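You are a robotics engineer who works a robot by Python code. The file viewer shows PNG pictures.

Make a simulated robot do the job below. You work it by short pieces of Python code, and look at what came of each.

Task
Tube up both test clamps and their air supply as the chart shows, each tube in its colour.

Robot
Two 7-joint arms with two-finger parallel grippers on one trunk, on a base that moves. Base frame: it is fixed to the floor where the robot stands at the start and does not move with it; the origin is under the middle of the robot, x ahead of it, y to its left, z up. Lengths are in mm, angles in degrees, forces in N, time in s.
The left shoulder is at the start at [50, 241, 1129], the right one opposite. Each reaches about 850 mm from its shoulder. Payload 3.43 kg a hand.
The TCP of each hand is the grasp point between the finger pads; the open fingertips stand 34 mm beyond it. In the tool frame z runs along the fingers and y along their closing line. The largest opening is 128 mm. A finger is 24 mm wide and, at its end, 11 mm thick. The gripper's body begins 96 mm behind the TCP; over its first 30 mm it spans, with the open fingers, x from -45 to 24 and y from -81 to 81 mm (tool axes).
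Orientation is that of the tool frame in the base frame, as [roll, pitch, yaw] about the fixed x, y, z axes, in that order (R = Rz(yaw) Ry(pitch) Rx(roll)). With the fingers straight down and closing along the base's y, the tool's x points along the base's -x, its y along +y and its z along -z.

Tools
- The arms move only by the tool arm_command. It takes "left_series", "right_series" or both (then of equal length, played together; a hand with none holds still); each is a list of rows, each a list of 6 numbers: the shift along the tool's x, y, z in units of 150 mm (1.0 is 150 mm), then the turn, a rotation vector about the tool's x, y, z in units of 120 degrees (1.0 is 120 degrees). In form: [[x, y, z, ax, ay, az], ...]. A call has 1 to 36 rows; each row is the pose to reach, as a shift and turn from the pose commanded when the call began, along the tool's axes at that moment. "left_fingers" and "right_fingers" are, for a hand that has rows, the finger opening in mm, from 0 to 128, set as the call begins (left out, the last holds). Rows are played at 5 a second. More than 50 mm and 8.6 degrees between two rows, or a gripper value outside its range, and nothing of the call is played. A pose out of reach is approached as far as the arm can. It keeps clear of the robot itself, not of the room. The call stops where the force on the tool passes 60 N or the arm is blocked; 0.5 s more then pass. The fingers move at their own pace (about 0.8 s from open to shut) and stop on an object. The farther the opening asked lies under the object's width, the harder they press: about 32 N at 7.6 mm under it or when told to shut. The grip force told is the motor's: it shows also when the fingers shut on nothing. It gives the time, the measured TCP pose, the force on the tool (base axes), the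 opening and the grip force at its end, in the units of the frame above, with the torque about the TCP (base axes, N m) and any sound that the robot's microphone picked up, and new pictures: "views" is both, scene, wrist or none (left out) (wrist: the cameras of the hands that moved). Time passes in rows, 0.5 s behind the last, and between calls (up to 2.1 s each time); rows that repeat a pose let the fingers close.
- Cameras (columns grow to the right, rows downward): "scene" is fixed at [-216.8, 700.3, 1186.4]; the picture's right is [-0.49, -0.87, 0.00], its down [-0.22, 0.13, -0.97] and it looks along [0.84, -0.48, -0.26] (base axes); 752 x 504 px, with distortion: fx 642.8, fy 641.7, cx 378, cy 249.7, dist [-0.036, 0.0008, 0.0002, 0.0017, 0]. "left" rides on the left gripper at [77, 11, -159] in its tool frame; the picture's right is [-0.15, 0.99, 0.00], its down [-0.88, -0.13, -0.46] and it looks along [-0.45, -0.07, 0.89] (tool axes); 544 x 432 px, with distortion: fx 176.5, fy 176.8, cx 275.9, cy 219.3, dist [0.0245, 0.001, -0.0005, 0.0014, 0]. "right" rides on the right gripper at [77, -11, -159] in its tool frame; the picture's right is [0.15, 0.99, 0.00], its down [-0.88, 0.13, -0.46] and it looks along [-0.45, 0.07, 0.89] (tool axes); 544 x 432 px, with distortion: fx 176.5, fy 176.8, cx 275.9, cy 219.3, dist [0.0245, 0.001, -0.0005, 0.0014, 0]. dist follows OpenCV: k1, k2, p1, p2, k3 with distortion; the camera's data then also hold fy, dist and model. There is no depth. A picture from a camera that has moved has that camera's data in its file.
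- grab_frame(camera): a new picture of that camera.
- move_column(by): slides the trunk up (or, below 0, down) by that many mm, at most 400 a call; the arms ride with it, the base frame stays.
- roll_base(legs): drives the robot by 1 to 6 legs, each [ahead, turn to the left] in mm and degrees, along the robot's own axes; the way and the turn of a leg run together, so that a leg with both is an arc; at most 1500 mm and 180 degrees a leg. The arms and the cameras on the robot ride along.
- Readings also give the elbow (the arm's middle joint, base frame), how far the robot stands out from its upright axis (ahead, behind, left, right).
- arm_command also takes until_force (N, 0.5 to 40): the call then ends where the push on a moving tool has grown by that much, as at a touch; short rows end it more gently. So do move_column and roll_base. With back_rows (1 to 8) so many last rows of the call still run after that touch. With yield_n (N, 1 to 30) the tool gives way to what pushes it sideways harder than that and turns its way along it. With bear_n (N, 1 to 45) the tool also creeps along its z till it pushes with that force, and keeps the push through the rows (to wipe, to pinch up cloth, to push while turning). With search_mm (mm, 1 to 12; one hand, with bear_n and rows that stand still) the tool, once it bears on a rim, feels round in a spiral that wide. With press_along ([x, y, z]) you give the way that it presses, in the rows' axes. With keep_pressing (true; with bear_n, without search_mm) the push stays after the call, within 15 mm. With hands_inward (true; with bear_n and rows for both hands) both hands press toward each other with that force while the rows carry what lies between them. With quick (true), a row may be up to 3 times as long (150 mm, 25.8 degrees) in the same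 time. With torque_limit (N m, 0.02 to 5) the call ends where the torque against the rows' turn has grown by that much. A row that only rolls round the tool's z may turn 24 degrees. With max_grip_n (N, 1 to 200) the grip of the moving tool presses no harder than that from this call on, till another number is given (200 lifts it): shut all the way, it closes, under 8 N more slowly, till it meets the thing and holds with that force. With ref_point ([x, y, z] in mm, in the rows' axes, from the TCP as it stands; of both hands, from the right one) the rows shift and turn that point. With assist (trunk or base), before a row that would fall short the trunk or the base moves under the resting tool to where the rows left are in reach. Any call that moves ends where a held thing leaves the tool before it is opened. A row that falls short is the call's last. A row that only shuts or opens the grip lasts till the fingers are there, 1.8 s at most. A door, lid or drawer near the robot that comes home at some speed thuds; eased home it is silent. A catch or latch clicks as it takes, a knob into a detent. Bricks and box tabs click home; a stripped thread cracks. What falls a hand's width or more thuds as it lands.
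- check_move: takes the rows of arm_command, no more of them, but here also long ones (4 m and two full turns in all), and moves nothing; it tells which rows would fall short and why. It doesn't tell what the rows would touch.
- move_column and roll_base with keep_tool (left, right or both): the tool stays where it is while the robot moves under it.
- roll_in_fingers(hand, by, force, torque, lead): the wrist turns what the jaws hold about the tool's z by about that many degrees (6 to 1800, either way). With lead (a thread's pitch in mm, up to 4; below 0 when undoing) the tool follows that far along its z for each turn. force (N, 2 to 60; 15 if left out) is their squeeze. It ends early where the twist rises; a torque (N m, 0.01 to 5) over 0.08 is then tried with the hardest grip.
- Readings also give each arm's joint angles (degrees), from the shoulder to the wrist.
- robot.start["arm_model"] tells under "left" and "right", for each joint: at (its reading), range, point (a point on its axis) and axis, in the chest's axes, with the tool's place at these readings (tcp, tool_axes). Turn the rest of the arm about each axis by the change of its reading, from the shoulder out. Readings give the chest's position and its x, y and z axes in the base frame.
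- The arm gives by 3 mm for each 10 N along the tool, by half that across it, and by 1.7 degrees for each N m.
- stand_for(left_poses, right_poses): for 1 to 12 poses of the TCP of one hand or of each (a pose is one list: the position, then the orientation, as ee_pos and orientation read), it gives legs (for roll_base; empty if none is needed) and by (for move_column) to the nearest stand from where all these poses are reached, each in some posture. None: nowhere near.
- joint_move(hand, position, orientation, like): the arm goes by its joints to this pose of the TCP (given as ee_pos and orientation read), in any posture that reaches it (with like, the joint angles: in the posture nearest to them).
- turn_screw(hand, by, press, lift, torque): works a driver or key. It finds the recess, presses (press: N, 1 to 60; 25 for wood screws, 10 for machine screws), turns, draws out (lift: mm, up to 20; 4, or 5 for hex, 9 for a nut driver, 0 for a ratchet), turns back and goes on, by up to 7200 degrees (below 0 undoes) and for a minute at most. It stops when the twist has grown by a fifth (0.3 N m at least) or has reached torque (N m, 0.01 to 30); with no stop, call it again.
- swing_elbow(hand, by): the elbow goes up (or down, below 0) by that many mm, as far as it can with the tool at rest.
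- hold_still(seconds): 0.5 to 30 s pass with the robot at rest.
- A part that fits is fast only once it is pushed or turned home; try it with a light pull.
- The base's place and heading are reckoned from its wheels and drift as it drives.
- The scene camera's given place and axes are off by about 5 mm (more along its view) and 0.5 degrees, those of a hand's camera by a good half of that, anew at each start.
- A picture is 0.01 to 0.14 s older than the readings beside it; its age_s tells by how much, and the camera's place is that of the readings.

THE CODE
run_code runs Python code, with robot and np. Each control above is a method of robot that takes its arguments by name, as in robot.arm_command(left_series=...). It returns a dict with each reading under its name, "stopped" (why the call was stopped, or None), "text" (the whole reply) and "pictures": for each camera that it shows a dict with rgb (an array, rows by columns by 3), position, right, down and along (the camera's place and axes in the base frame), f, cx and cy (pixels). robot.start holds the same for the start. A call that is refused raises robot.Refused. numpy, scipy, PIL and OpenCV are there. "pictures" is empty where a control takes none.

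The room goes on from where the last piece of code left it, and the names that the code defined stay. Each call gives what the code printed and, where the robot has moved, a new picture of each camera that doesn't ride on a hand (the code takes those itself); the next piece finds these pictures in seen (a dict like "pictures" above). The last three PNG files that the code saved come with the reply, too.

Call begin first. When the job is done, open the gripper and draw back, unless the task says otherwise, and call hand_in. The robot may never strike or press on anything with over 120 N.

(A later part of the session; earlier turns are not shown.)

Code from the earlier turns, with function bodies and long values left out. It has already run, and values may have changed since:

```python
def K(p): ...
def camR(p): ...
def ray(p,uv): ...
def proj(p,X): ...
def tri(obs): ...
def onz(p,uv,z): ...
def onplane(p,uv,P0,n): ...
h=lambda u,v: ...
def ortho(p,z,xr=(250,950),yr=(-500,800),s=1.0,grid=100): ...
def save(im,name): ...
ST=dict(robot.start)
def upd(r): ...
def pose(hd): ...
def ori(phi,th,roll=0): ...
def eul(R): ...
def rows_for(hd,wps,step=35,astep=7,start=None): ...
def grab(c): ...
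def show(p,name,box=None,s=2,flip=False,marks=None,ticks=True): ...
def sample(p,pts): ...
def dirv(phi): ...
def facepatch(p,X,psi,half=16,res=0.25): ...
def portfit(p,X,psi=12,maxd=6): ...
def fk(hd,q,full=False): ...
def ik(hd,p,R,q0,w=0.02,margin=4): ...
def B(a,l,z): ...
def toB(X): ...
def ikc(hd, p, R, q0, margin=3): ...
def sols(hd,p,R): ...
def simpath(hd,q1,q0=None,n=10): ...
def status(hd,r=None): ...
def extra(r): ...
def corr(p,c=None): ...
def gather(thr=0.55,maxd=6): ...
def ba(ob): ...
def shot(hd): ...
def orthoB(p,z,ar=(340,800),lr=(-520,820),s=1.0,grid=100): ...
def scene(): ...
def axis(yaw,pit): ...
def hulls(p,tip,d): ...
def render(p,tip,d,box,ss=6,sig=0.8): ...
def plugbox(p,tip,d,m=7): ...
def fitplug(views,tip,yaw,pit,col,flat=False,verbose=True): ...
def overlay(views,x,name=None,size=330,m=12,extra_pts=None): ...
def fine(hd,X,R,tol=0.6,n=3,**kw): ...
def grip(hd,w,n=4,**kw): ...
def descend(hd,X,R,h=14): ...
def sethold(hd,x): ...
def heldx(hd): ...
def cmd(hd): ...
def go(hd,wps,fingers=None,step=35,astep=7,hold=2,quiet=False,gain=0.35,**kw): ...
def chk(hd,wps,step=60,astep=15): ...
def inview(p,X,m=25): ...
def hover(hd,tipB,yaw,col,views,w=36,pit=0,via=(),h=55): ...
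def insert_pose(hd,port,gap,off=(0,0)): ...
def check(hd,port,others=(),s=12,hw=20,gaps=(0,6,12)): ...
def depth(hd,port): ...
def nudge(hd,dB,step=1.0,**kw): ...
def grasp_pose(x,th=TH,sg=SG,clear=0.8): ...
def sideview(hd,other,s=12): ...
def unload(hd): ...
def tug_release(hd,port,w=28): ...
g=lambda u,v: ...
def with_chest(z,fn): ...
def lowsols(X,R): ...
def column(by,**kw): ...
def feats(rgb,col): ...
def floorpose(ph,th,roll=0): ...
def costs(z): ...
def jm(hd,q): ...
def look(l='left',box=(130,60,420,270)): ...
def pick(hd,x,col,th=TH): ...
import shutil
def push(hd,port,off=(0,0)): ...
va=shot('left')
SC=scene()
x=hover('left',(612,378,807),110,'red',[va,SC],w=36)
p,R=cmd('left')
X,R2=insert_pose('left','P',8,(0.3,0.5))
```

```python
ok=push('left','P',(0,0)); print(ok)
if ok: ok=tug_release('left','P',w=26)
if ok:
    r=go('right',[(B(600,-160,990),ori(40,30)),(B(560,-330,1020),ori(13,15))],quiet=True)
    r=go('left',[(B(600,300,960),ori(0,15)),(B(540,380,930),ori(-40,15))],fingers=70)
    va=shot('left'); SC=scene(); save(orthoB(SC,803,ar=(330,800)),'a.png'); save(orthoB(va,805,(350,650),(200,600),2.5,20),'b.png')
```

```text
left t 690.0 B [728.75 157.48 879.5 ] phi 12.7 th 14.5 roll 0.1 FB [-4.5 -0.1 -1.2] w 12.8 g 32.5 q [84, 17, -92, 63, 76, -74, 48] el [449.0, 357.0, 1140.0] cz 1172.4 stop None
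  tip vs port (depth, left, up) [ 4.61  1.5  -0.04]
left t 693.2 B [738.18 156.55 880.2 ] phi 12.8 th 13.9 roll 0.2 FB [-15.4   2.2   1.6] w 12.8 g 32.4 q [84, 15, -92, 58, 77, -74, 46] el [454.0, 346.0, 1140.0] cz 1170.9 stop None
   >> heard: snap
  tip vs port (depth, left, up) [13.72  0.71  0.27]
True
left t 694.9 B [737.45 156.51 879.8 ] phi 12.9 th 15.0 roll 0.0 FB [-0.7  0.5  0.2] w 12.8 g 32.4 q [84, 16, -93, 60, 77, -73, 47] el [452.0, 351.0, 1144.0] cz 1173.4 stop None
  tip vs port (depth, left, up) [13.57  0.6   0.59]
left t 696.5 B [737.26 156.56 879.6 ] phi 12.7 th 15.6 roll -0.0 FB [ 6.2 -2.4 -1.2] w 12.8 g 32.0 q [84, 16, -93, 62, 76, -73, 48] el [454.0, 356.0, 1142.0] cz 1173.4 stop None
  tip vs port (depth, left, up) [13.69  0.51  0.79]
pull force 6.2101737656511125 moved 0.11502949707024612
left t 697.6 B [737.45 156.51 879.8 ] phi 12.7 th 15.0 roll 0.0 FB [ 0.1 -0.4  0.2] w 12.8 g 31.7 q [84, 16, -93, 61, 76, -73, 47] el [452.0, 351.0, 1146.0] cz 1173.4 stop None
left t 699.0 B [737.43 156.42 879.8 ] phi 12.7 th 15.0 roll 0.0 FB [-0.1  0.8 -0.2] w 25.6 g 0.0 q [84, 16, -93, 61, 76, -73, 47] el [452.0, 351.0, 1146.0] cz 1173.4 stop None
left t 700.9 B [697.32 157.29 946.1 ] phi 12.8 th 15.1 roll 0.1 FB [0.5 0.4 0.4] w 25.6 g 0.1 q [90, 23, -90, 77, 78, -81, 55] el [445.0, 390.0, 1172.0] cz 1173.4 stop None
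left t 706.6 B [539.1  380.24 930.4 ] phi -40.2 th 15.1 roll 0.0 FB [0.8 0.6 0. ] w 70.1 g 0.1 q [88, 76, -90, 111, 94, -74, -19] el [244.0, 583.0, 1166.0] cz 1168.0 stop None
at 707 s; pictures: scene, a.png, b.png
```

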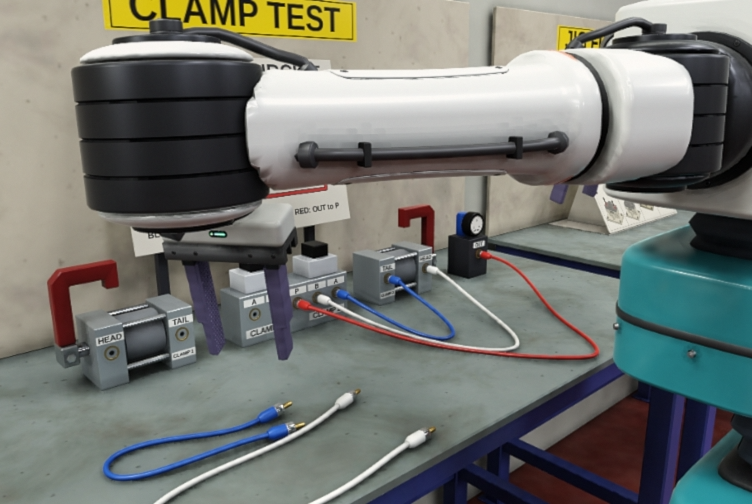

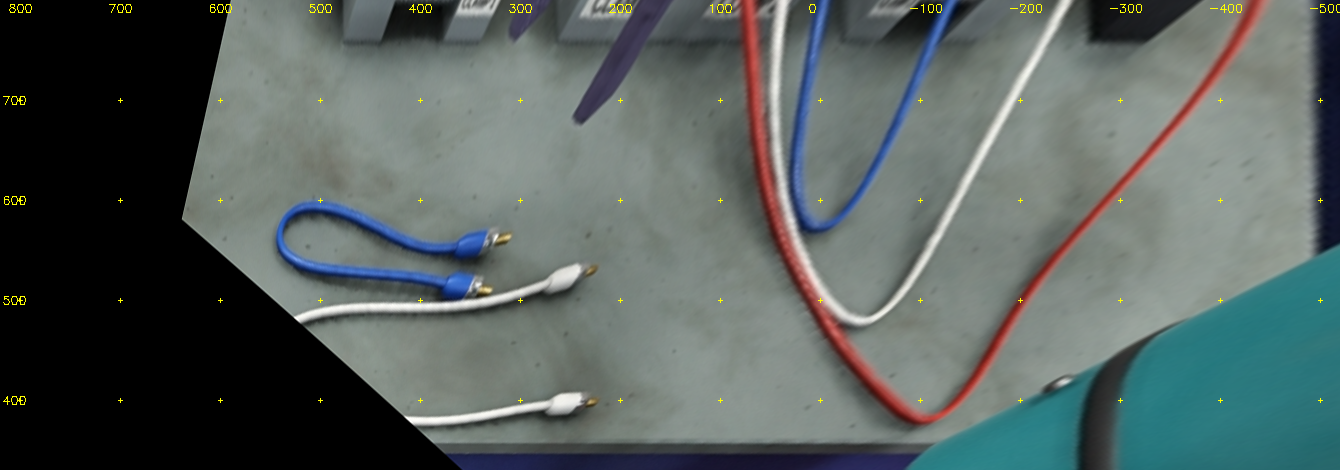

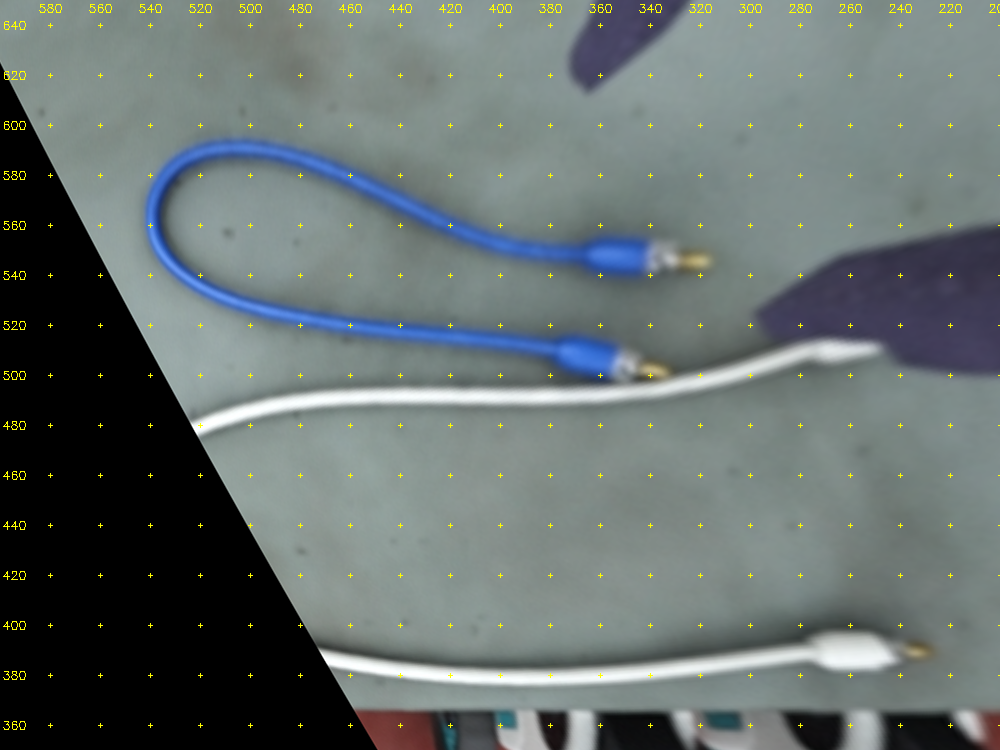

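```python
r=go('left',[(B(590,340,900),ori(5,30))],fingers=90,quiet=True); vb=shot('left')
x=hover('left',(544,321,813),-84,'blue',[va,vb,SC],w=30,pit=10,via=[(B(560,350,920),ori(-40,20))])
```

```text
blue tipB [544.   322.24 814.69] yaw -83.2 pitch 10.7 z of body 809.0
left t 711.7 B [548.91 363.53 890.7 ] phi -83.4 th 25.5 roll -0.1 FB [-0.5 -1.2 -0.7] w 30.3 g 0.1 q [80, 68, -89, 92, 111, -75, -77] el [280.0, 569.0, 1148.0] cz 1169.3 stop None
blue tipB [543.78 322.37 814.92] yaw -83.4 pitch 10.9 z of body 809.1
at 712 s; pictures: scene, a.png
```

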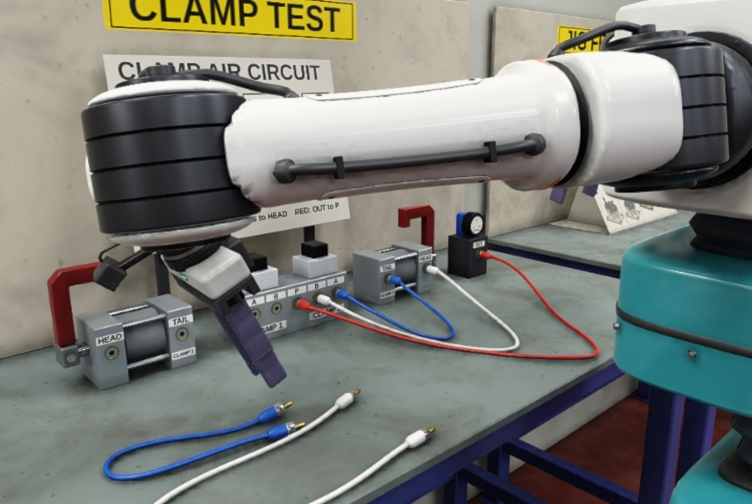

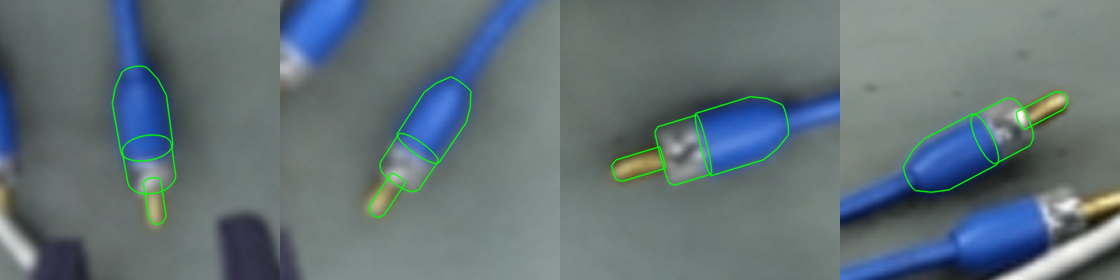

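```python
v0=pick('left',x,'blue')
p,R=cmd('left'); X,R2=insert_pose('left','T1',25)
r=go('left',[(p+B(5,0,30),R),(B(630,345,876),ori(-35,20)),(X,R2)],step=14,astep=4.5)
wp=[(B(580,-100,1000),ori(40,30)),(B(640,190,940),ori(66,52))]; r=chk('right',wp)
if 'every row' in r['text']: r=go('right',wp,fingers=100)
v,vo=sideview('left','right'); shutil.copy('a.png','b.png')
X,R2=insert_pose('left','T1',9,(0.3,0.3)); r=go('left',[(X,R2)],step=8,until_force=5)
vs=check('left','T1',['right'],s=14)
```

```text
left t 714.6 B [547.8 364.5 835.3] phi -83.2 th 26.0 roll 0.0 FB [0.1 0.4 2.3] w 30.3 g 0.1 q [76, 66, -93, 89, 111, -68, -81] el [288.0, 562.0, 1133.0] cz 1169.3 stop None
left t 716.0 B [547.67 364.84 835.3 ] phi -83.2 th 26.0 roll 0.0 FB [-0.2  1.   2.4] w 13.2 g 31.9 q [76, 66, -93, 89, 111, -68, -81] el [288.0, 562.0, 1133.0] cz 1169.3 stop None
in hand: tip [-29.02   0.17  37.43] d [-0.97 -0.    0.26]
left t 721.5 B [700.83 355.82 877.8 ] phi 13.1 th 15.1 roll 0.2 FB [ 0.2 -0.5 -0.8] w 12.9 g 31.9 q [88, 46, -99, 78, 82, -68, 35] el [381.0, 497.0, 1159.0] cz 1167.4 stop None
every row is in reach
right t 726.2 B [640.75 190.26 939.8 ] phi 65.9 th 51.9 roll -0.1 FB [-1.1  1.   0.3] w 100.0 g 0.1 q [78, 13, -91, 91, 49, -42, 39] el [448.0, -247.0, 1105.0] cz 1167.3 stop None
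left pred tip, back [282.51 223.54 277.81 194.26]
right pred tip, back [280.1  194.56 299.02 192.68]
left t 727.3 B [716.29 356.18 878.6 ] phi 13.0 th 15.1 roll 0.1 FB [ 0.2 -0.9 -0.5] w 12.9 g 32.2 q [89, 43, -100, 73, 84, -67, 32] el [388.0, 487.0, 1157.0] cz 1167.3 stop None
left port seen-pred [-0. -1.  0.] 0.32 pred tip px [281.7  223.43]
right port seen-pred [ 0.   -0.25  1.  ] 0.47 pred tip px [274.1  195.57]
at 728 s; pictures: scene, b.png, a.png
```

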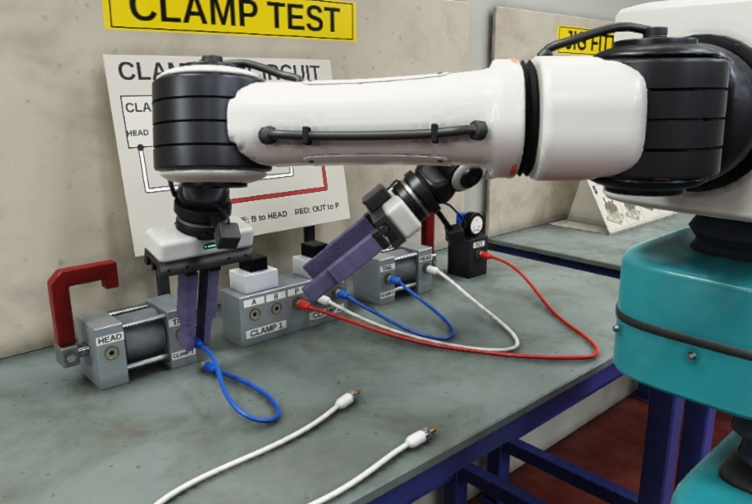

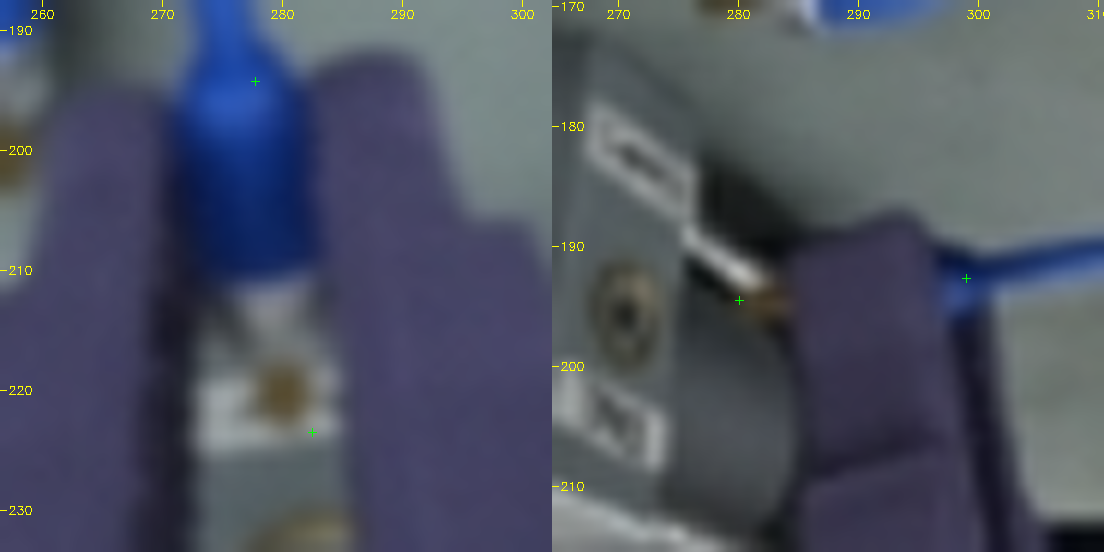

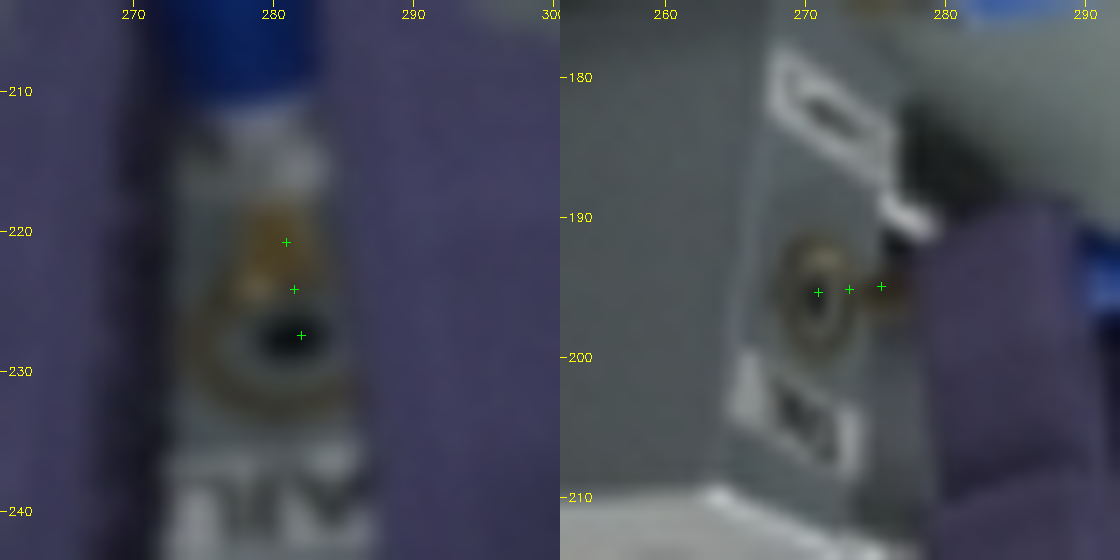

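```python
ok=push('left','T1',(0,0)); print(ok)
if ok: ok=tug_release('left','T1')
if ok:
    vr=shot('right')
    r=go('right',[(B(580,-100,1000),ori(40,30)),(B(560,-330,1020),ori(13,15))],quiet=True)
    r=go('left',[(B(670,310,930),ori(13,15))],fingers=90)
    va=shot('left'); SC=scene(); save(np.hstack([orthoB(q,805,(520,780),(220,440),2.5,20) for q in (va,vr)]),'b.png')
```

```text
left t 731.1 B [728.19 357.04 877.7 ] phi 12.9 th 15.0 roll 0.1 FB [-2.2 -0.1  0.6] w 12.9 g 31.9 q [88, 41, -99, 68, 85, -67, 30] el [396.0, 474.0, 1158.0] cz 1167.3 stop None
  tip vs port (depth, left, up) [ 3.6   1.25 -0.  ]
left t 734.7 B [738.5  355.91 879.5 ] phi 12.8 th 14.5 roll -0.2 FB [-11.3   0.6   2.9] w 12.9 g 31.8 q [88, 38, -98, 63, 86, -68, 27] el [402.0, 465.0, 1154.0] cz 1167.1 stop None
   >> heard: snap
  tip vs port (depth, left, up) [13.66 -0.08  1.47]
True
left t 736.6 B [738.11 356.   879.1 ] phi 12.9 th 15.2 roll -0.4 FB [-1.7 -1.1  2. ] w 12.9 g 31.6 q [88, 39, -98, 65, 86, -67, 28] el [403.0, 469.0, 1154.0] cz 1166.1 stop None
  tip vs port (depth, left, up) [13.62 -0.05  1.53]
left t 738.5 B [738.53 356.52 877.4 ] phi 12.7 th 15.5 roll -0.4 FB [ 4.6 -1.9  0.4] w 12.9 g 31.7 q [88, 40, -98, 66, 85, -67, 28] el [401.0, 467.0, 1155.0] cz 1166.3 stop None
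  tip vs port (depth, left, up) [14.2   0.33  0.03]
pull force 4.597729758728226 moved 0.5742350368064351
left t 740.0 B [738.63 356.5  877.5 ] phi 12.8 th 15.3 roll -0.4 FB [ 2.1 -1.9  0.9] w 12.7 g 31.5 q [88, 40, -98, 66, 85, -67, 28] el [402.0, 472.0, 1155.0] cz 1166.3 stop None
left t 741.2 B [738.61 356.4  877.6 ] phi 12.9 th 15.4 roll -0.3 FB [ 0.5 -0.9  2.4] w 12.7 g 32.2 q [88, 40, -98, 65, 85, -67, 28] el [401.0, 467.0, 1153.0] cz 1167.1 stop None
left t 742.7 B [739.02 356.41 876.7 ] phi 12.9 th 14.9 roll 0.1 FB [0.2 0.3 0. ] w 27.9 g 0.1 q [88, 39, -98, 65, 85, -67, 28] el [402.0, 465.0, 1152.0] cz 1167.1 stop None
left t 744.9 B [699.33 356.47 942.6 ] phi 13.0 th 15.0 roll 0.2 FB [0.6 0.7 0.5] w 27.9 g 0.1 q [94, 47, -96, 80, 85, -75, 34] el [375.0, 503.0, 1181.0] cz 1167.1 stop None
left t 751.5 B [671.25 309.56 929.4 ] phi 12.9 th 14.7 roll -0.2 FB [ 1.1 -0.5  0.9] w 89.8 g 0.0 q [92, 47, -96, 89, 82, -75, 45] el [377.0, 500.0, 1181.0] cz 1176.1 stop None
at 753 s; pictures: scene, b.png
```

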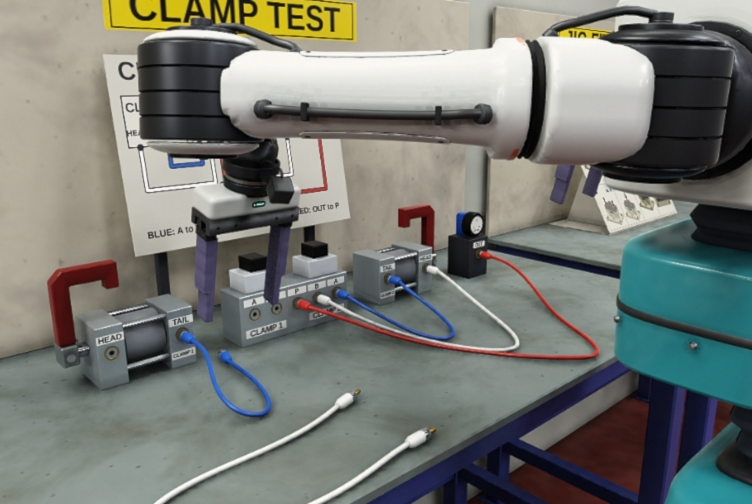

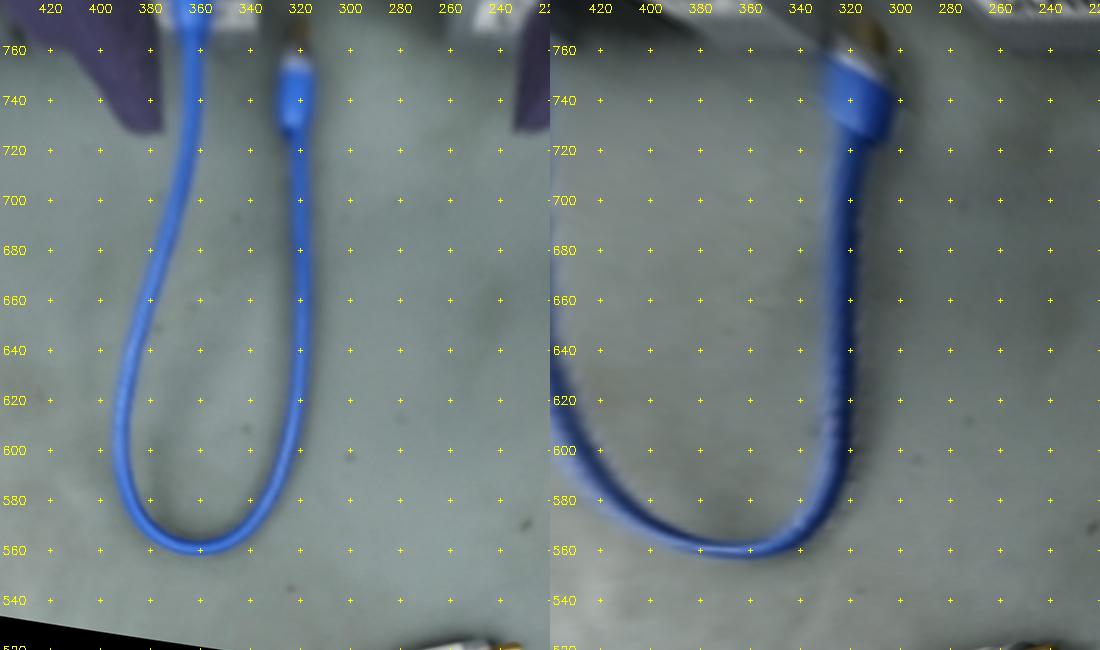

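```python
R=ori(13,5)
r=go('left',[(B(672,320,880),R)],fingers=20,step=20)
r=go('left',[(B(672,320,852),R)],quiet=True)
r=go('left',[(B(672,320,835),R)],step=3,until_force=5)
assert pose('left')[0][2]<837.5
grip('left',0,n=7,max_grip_n=14)
if 4<ST['left_gripper_width']<8:
    r=go('left',[(B(668,318,839),R),(B(650,300,839),ori(5,5)),(B(635,262,838),ori(-12,5)),(B(635,262,836.5),ori(-12,5))],step=8,astep=3)
    grip('left',22)
    r=go('left',[(B(632,262,890),ori(-12,5)),(B(650,240,910),ori(35,20))],fingers=80,max_grip_n=200)
va=shot('left'); SC=scene(); save(orthoB(va,805,(470,780),(160,440),2.2,20),'b.png')
```

```text
left t 756.8 B [673.46 319.21 878.9 ] phi 12.9 th 5.0 roll 0.2 FB [-0.5 -0.5 -0.1] w 19.7 g 0.0 q [87, 40, -97, 75, 87, -77, 36] el [399.0, 471.0, 1160.0] cz 1176.1 stop None
left t 760.2 B [671.85 319.78 841.1 ] phi 12.9 th 4.6 roll -0.1 FB [-0.2 -0.3  1.8] w 19.7 g 0.0 q [84, 39, -99, 73, 86, -73, 35] el [400.0, 472.0, 1144.0] cz 1173.9 stop stopped in row 7 (left hand): the force on the tool changed by as much as was asked; the commanded pose now lies on the row's line, as far along as the tool got
   >> stopped in row 7 (left hand): the force on the tool changed by as much as was asked; the commanded pose now lies on the row's line, as far along as the tool got
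Traceback (most recent call last):
  File "code127", line 6, in <module>
    assert pose('left')[0][2]<837.5
           ^^^^^^^^^^^^^^^^^^^^^^^^
AssertionError
at 760 s; pictures: scene
```

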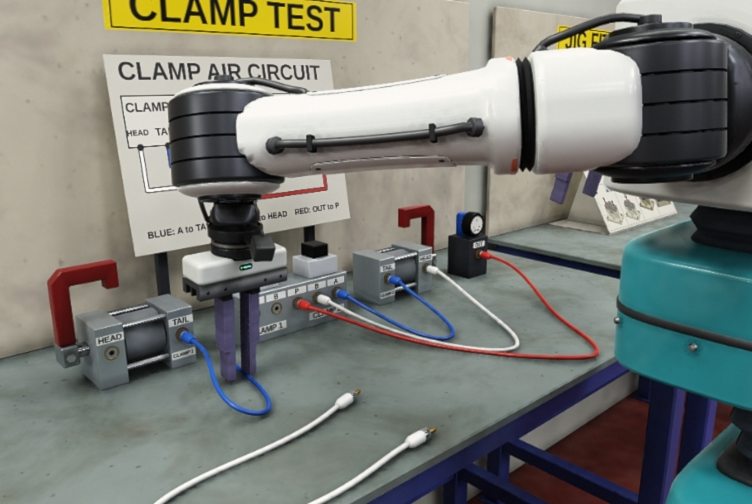

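```python
v=shot('left'); a=show(v,None,box=(220,100,340,260),s=4)
r=go('left',[(B(672,320,865),ori(13,5))],step=10)
v2=shot('left'); b=show(v2,None,box=(220,100,340,260),s=4); save(np.hstack([a,b,show(scene(),None,box=(170,300,330,460),s=4)]),'a.png')
```

```text
left t 761.3 B [672.02 319.64 863.8 ] phi 12.9 th 5.0 roll 0.3 FB [-0.5 -0.1 -0.3] w 19.7 g 0.0 q [86, 40, -98, 75, 86, -75, 36] el [400.0, 475.0, 1153.0] cz 1174.0 stop None
at 761 s; pictures: scene, a.png
```

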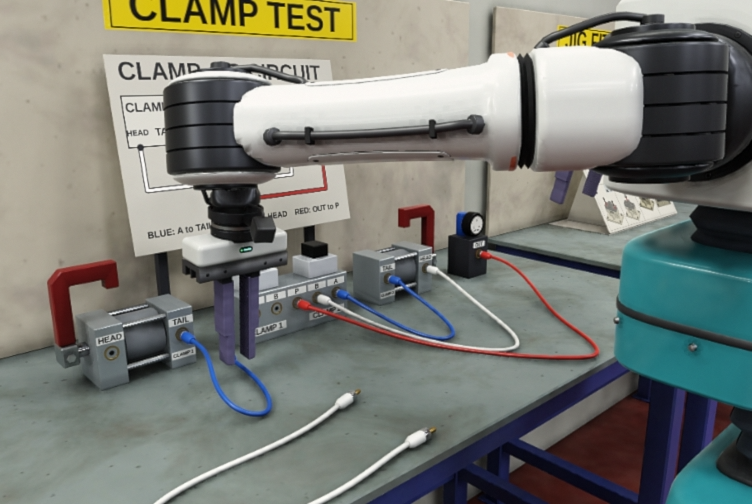

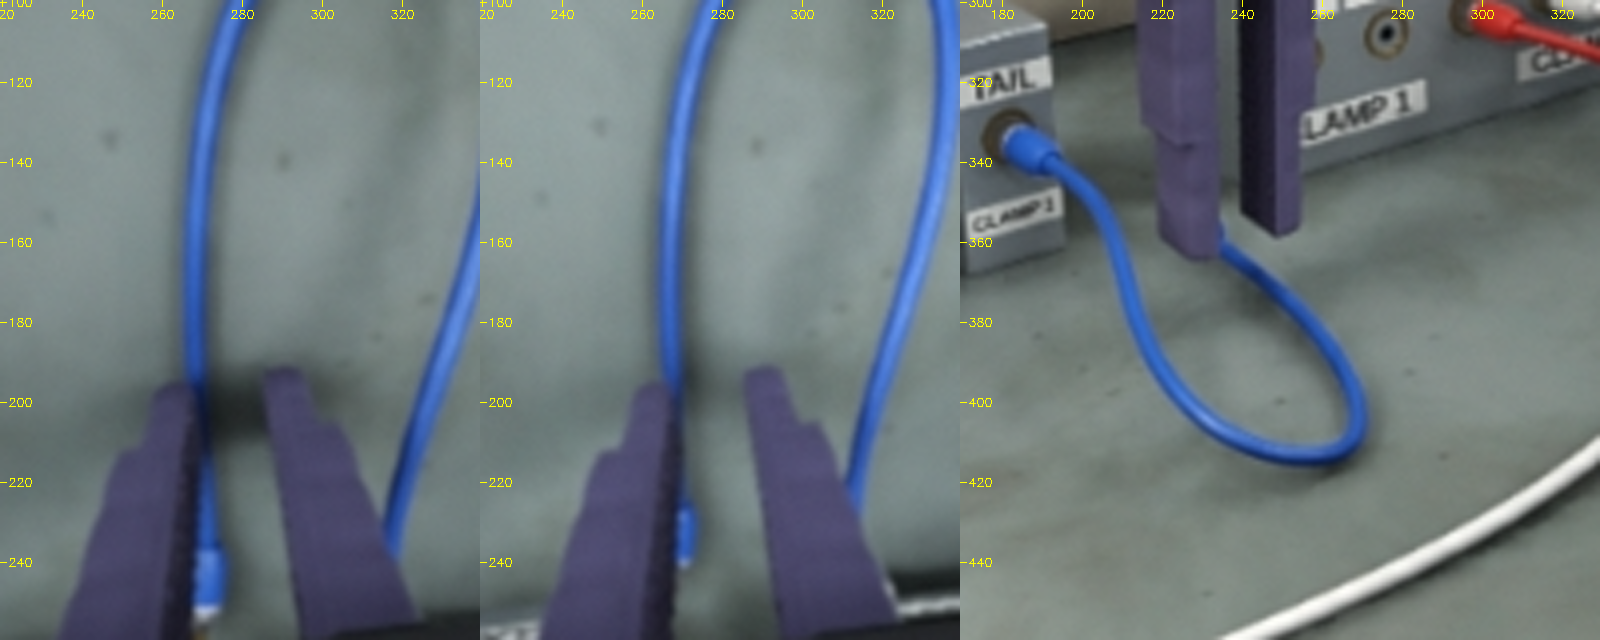

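```python
c=toB(onz(v2,(268,190),803)); print(c)
l0=c[1]; R=ori(13,5)
r=go('left',[(B(672,l0,852),R)],fingers=32,step=10,hold=4,quiet=True)
r=go('left',[(B(672,l0,835),R)],step=3,until_force=5)
assert pose('left')[0][2]<837.5
grip('left',0,n=7,max_grip_n=14)
if 4<ST['left_gripper_width']<8:
    r=go('left',[(B(668,l0-2,839),R),(B(650,292,839),ori(5,5)),(B(638,262,838),ori(-12,5)),(B(638,262,836.5),ori(-12,5))],step=8,astep=3)
    grip('left',22)
    r=go('left',[(B(634,262,890),ori(-12,5)),(B(650,240,910),ori(35,20))],fingers=80,max_grip_n=200)
va=shot('left'); SC=scene(); save(orthoB(va,805,(470,780),(160,440),2.2,20),'b.png')
```

```text
[668.04 308.1  803.  ]
left t 764.5 B [671.68 309.66 834.5 ] phi 13.0 th 5.0 roll -0.1 FB [-0.3 -0.3  1.2] w 32.0 g 0.1 q [83, 38, -98, 73, 85, -73, 37] el [404.0, 460.0, 1144.0] cz 1174.0 stop None
left t 767.8 B [671.52 309.39 834.5 ] phi 13.0 th 5.0 roll 0.0 FB [1.2 0.7 2.3] w 5.3 g 13.9 q [83, 38, -98, 73, 85, -73, 37] el [404.0, 460.0, 1144.0] cz 1174.0 stop None
left t 770.5 B [638.14 260.41 836.8 ] phi -11.7 th 4.9 roll 0.0 FB [0.3 0.1 0.3] w 5.3 g 13.8 q [82, 39, -97, 84, 84, -73, 22] el [400.0, 469.0, 1137.0] cz 1174.0 stop None
left t 772.2 B [638.19 260.6  836.8 ] phi -12.1 th 5.0 roll -0.1 FB [ 0.8  0.5 -0.2] w 22.7 g 0.1 q [82, 39, -97, 84, 84, -73, 21] el [400.0, 469.0, 1137.0] cz 1174.0 stop None
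left t 774.7 B [649.78 241.33 909.3 ] phi 35.3 th 20.1 roll 0.2 FB [ 0.4 -0.4  0.2] w 79.9 g 0.1 q [89, 37, -97, 97, 68, -81, 85] el [410.0, 460.0, 1169.0] cz 1175.9 stop None
at 775 s; pictures: scene, b.png
```

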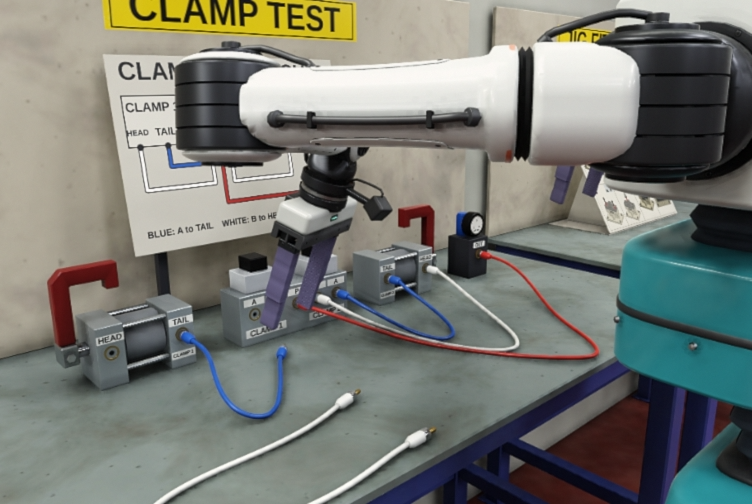

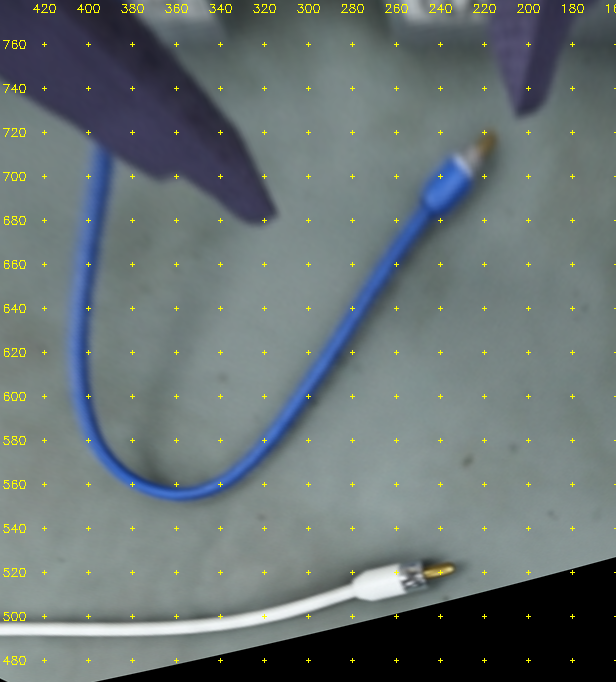

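```python
x=hover('left',(719,216,807),-29,'blue',[va,SC],w=34)
```

```text
blue tipB [717.71 216.18 805.22] yaw -26.7 pitch -2.4 z of body 806.5
left t 777.1 B [689.   239.22 890.8 ] phi -26.7 th 12.7 roll -0.3 FB [0.7 0.5 0.3] w 33.7 g 0.0 q [85, 36, -93, 76, 88, -71, 1] el [411.0, 456.0, 1156.0] cz 1177.4 stop None
blue tipB [715.54 216.19 806.47] yaw -28.1 pitch -2.0 z of body 807.5
at 777 s; pictures: scene, a.png
```

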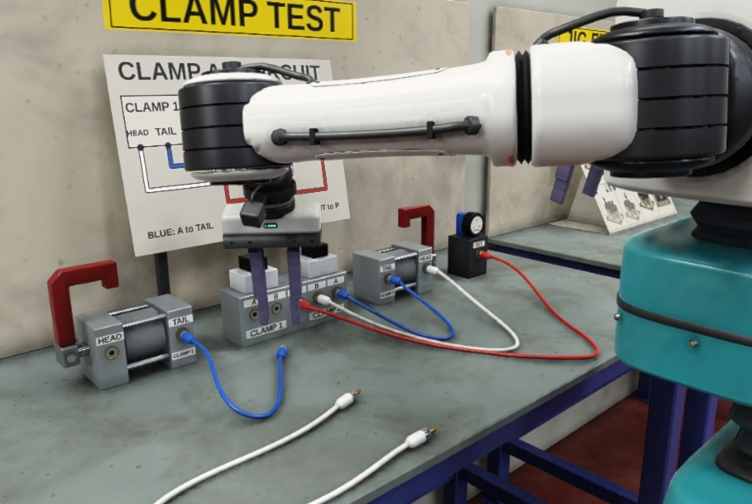

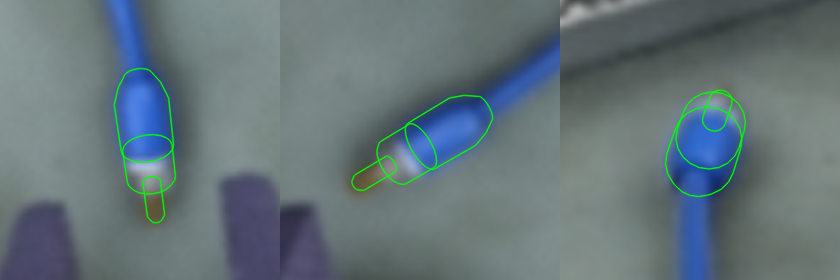

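```python
x=fitplug([shot('left'),va,scene()],x[:3],x[3],0,'blue',flat=True)
v0=pick('left',x,'blue')
p,R=cmd('left'); X,R2=insert_pose('left','A1',25)
r=go('left',[(p+B(-5,0,30),R),(X,R2)],step=12,astep=4)
wp=[(B(580,-130,1000),ori(40,30)),(B(650,90,940),ori(67,48))]; r=chk('right',wp)
if 'every row' in r['text']: r=go('right',wp,fingers=100)
v,vo=sideview('left','right'); shutil.copy('a.png','b.png')
X,R2=insert_pose('left','A1',9,(0.3,0.3)); r=go('left',[(X,R2)],step=8,until_force=5)
vs=check('left','A1',['right'],s=14)
```

```text
blue tipB [715.68 215.91 806.89] yaw -28.5 pitch -0.1 z of body 806.9
left t 779.7 B [687.84 241.33 837.2 ] phi -28.6 th 15.0 roll 0.1 FB [ 0.8 -0.3 -0.4] w 33.7 g 0.0 q [80, 37, -95, 76, 85, -62, -1] el [402.0, 459.0, 1131.0] cz 1178.4 stop None
left t 781.1 B [687.84 241.33 837.2 ] phi -28.6 th 15.0 roll 0.1 FB [-0.6  1.  -0.5] w 13.1 g 31.9 q [80, 37, -95, 76, 85, -62, -1] el [402.0, 459.0, 1131.0] cz 1178.4 stop None
in hand: tip [-28.84  -0.23  38.49] d [-0.97  0.    0.26]
left t 784.4 B [698.1  235.08 878.6 ] phi 12.7 th 15.2 roll -0.0 FB [-0.2 -0.3 -0.3] w 13.1 g 31.9 q [85, 33, -95, 80, 76, -71, 50] el [418.0, 438.0, 1153.0] cz 1178.9 stop None
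every row is in reach
right t 787.6 B [648.65  89.96 940.3 ] phi 66.8 th 47.7 roll 0.1 FB [ 0.3 -0.2 -1. ] w 100.0 g 0.1 q [76, 28, -87, 98, 60, -43, 23] el [421.0, -324.0, 1113.0] cz 1180.4 stop None
left pred tip, back [280.45 220.68 275.49 191.24]
right pred tip, back [278.1  196.87 298.21 194.2 ]
left t 788.8 B [715.63 236.81 878.8 ] phi 13.1 th 15.1 roll 0.0 FB [-0.   0.4 -1.5] w 13.1 g 32.2 q [85, 30, -96, 74, 77, -70, 47] el [428.0, 428.0, 1152.0] cz 1180.3 stop None
left port seen-pred [-0.    0.25  1.  ] 0.32 pred tip px [281.11 222.22]
right port seen-pred [ 0.   -0.25  0.  ] 0.45 pred tip px [271.37 198.58]
at 789 s; pictures: scene, b.png, a.png
```

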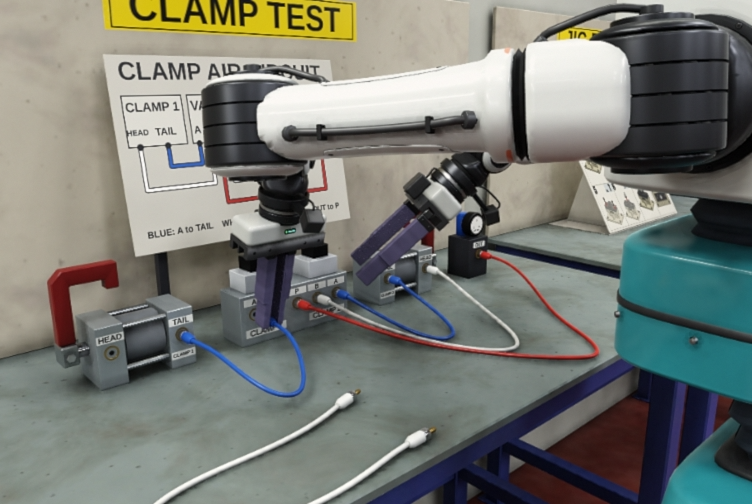

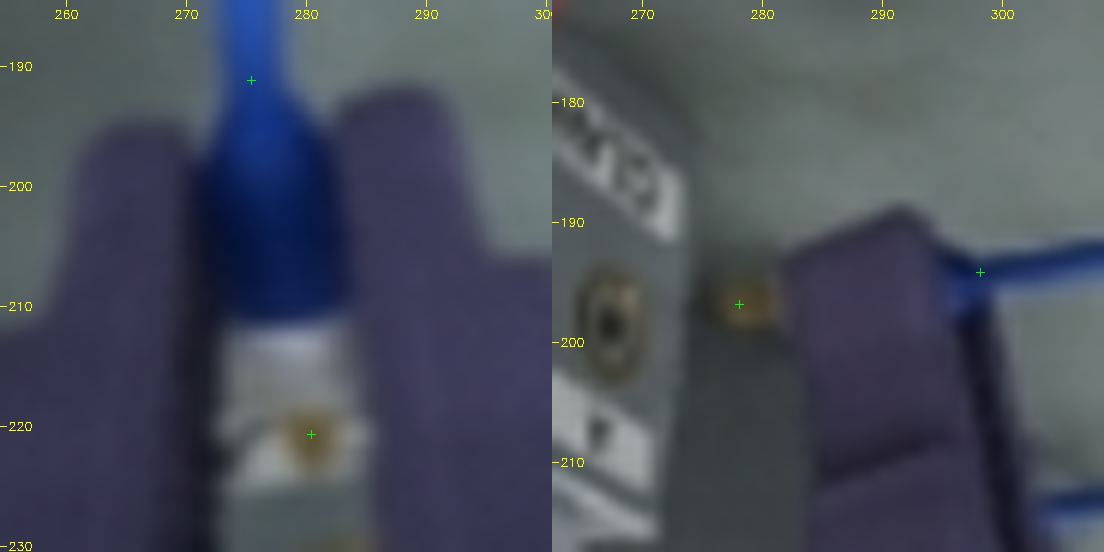

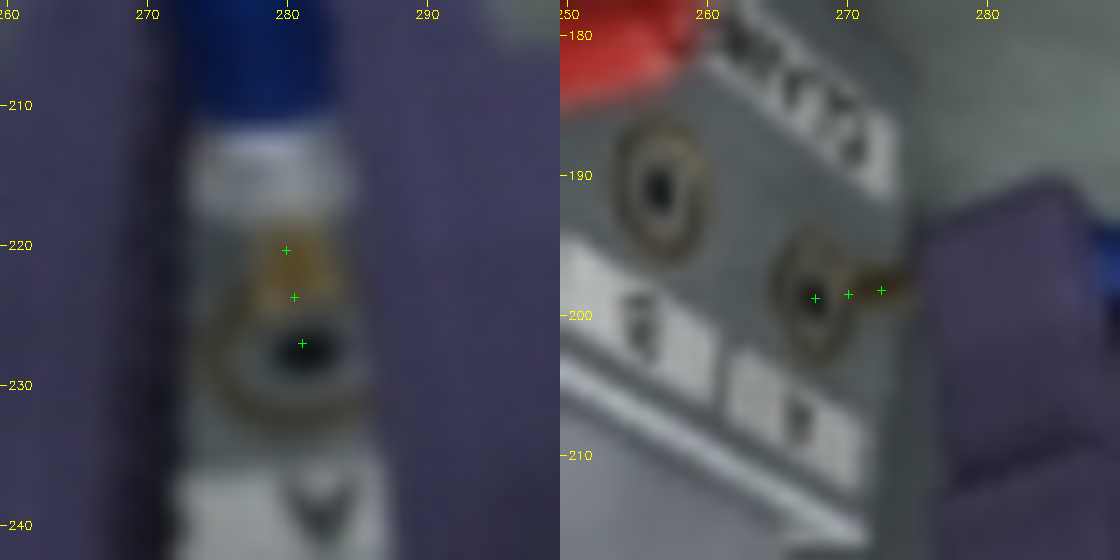

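```python
ok=push('left','A1',(-0.2,0.2)); print(ok)
if ok: ok=tug_release('left','A1')
if ok:
    r=go('right',[(B(580,-130,1000),ori(40,30)),(B(560,-330,1020),ori(13,15))],quiet=True)
    r=go('left',[(B(600,260,950),ori(10,15)),(B(540,260,910),ori(-10,15))],fingers=90)
    va=shot('left'); SC=scene(); save(orthoB(SC,803,ar=(330,800)),'a.png'); save(orthoB(va,807,(350,620),(160,460),2.5,20),'b.png')
```

```text
left t 791.6 B [728.33 236.26 878.8 ] phi 13.1 th 14.7 roll -0.1 FB [-5.2  0.6  1.6] w 13.1 g 32.0 q [85, 28, -95, 68, 78, -71, 44] el [430.0, 414.0, 1152.0] cz 1180.4 stop None
  tip vs port (depth, left, up) [ 3.92  0.44 -0.32]
left t 794.8 B [735.73 237.24 879.3 ] phi 13.1 th 14.3 roll 0.1 FB [-16.    0.8   4.8] w 13.1 g 31.7 q [84, 26, -94, 64, 79, -71, 41] el [439.0, 406.0, 1151.0] cz 1180.8 stop None
   >> heard: snap
  tip vs port (depth, left, up) [11.12  1.55 -0.08]
True
left t 796.5 B [735.24 237.35 878.8 ] phi 13.0 th 15.0 roll -0.2 FB [-2.1 -1.5  1.4] w 13.1 g 31.9 q [84, 27, -94, 66, 78, -70, 42] el [433.0, 411.0, 1152.0] cz 1181.0 stop None
left t 797.4 B [736.9  235.63 879.3 ] phi 12.9 th 15.1 roll -0.2 FB [ 2.4 -2.1 -1.1] w 13.1 g 32.1 q [84, 27, -94, 66, 78, -70, 42] el [436.0, 412.0, 1152.0] cz 1181.0 stop None
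left t 798.3 B [737.   235.61 879.4 ] phi 12.9 th 14.9 roll -0.2 FB [-1.5 -1.7  0.3] w 13.1 g 32.3 q [84, 27, -94, 66, 78, -70, 42] el [436.0, 412.0, 1152.0] cz 1181.0 stop None
  tip vs port (depth, left, up) [12.7  -0.34  0.41]
left t 799.9 B [736.71 235.68 879.1 ] phi 13.0 th 15.5 roll -0.0 FB [ 4.4 -3.3  0.5] w 13.1 g 31.7 q [84, 27, -94, 67, 78, -70, 43] el [433.0, 411.0, 1148.0] cz 1181.0 stop None
  tip vs port (depth, left, up) [12.72 -0.14  0.51]
pull force 4.3826557157320165 moved 0.01717183724586313
left t 801.0 B [736.88 235.54 879.3 ] phi 13.1 th 15.1 roll -0.1 FB [ 1.2 -0.6  0.9] w 13.1 g 31.9 q [84, 27, -94, 66, 78, -70, 42] el [436.0, 411.0, 1151.0] cz 1181.0 stop None
left t 802.4 B [736.83 235.75 879.1 ] phi 13.0 th 15.1 roll -0.1 FB [0.1 0.1 1.2] w 28.1 g 0.0 q [84, 27, -94, 66, 78, -70, 42] el [436.0, 411.0, 1151.0] cz 1181.0 stop None
left t 804.3 B [696.2  236.65 943.2 ] phi 13.1 th 15.2 roll -0.1 FB [ 0.1 -0.   0.6] w 28.1 g 0.0 q [91, 34, -93, 82, 80, -78, 49] el [417.0, 446.0, 1184.0] cz 1178.7 stop None
left t 809.4 B [540.38 260.43 909.9 ] phi -10.1 th 14.7 roll 0.1 FB [-0.8  0.3 -0.3] w 90.6 g 0.0 q [86, 58, -95, 120, 74, -73, 42] el [331.0, 538.0, 1173.0] cz 1188.3 stop None
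at 809 s; pictures: scene, a.png, b.png
```

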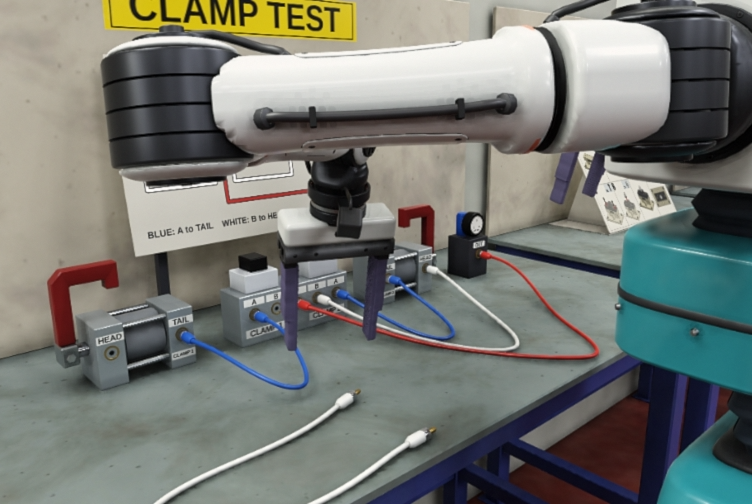

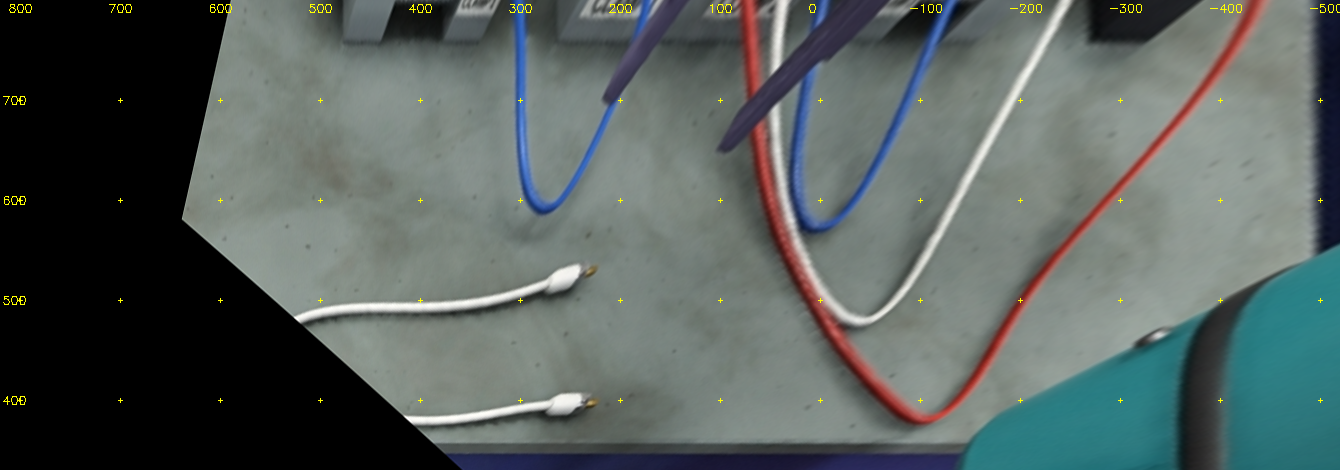

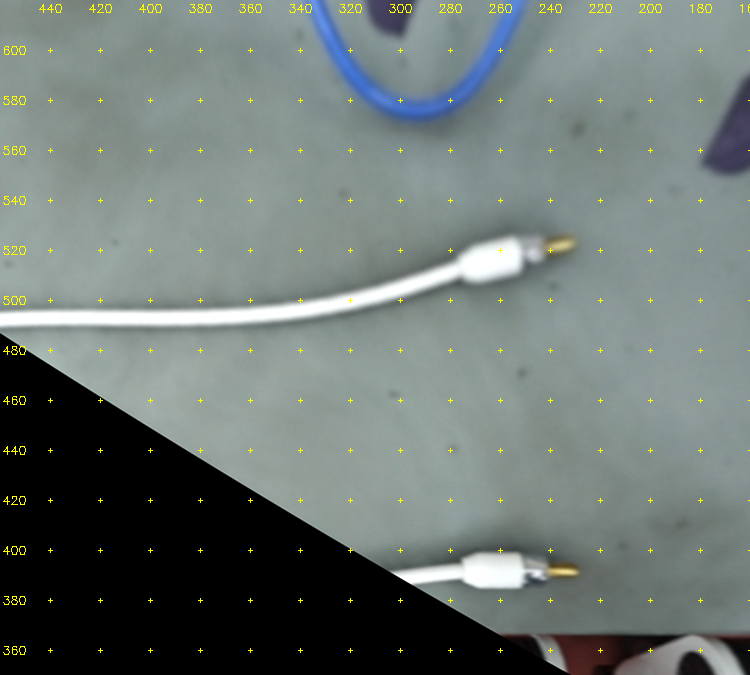

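```python
x=hover('left',(523,229,807),-64,'white',[va,SC],w=36)
```

```text
white tipB [522.86 231.41 807.72] yaw -64.3 pitch 0.7 z of body 807.3
left t 811.5 B [515.19 268.25 891.4 ] phi -64.5 th 15.7 roll -0.2 FB [-0.9  0.2  0.2] w 35.6 g 0.0 q [82, 63, -93, 115, 89, -68, -26] el [308.0, 554.0, 1166.0] cz 1188.3 stop None
white tipB [520.85 233.19 809.08] yaw -63.9 pitch -0.9 z of body 809.5
at 812 s; pictures: scene, a.png
```

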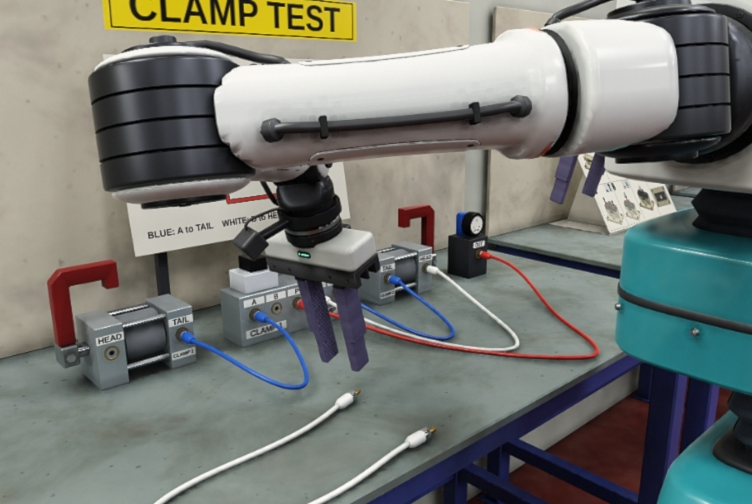

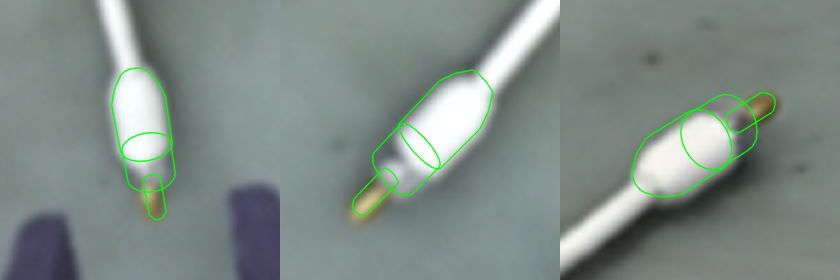

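```python
x=fitplug([shot('left'),va,SC],x[:3],x[3],0,'white',flat=True); x[2]=806.8
v0=pick('left',x,'white')
p,R=cmd('left')
r=go('left',[(p+B(8,-3,30),R),(B(560,275,905),ori(-50,20)),(B(625,310,915),ori(-30,20))],step=10,astep=3)
SC=scene(); save(orthoB(SC,803,ar=(330,800)),'a.png')
```

```text
white tipB [521.66 232.45 807.71] yaw -63.8 pitch 0.3 z of body 807.6
left t 814.4 B [513.04 269.16 835.7 ] phi -63.9 th 15.3 roll 0.1 FB [0.3 0.4 0.1] w 35.6 g 0.0 q [82, 61, -103, 112, 85, -58, -26] el [313.0, 548.0, 1159.0] cz 1186.9 stop None
left t 816.0 B [513.02 269.06 835.7 ] phi -63.9 th 15.3 roll 0.1 FB [-0.1  0.2 -0.3] w 12.9 g 32.3 q [82, 61, -103, 112, 85, -58, -26] el [313.0, 548.0, 1159.0] cz 1186.9 stop None
in hand: tip [-28.89  -0.02  38.3 ] d [-0.97  0.    0.26]
left t 820.1 B [625.35 310.73 915.3 ] phi -30.0 th 20.4 roll -0.1 FB [-0.5  0.6 -0.8] w 12.8 g 32.7 q [87, 59, -95, 99, 88, -62, -3] el [324.0, 545.0, 1175.0] cz 1186.9 stop None
at 821 s; pictures: scene, a.png
```

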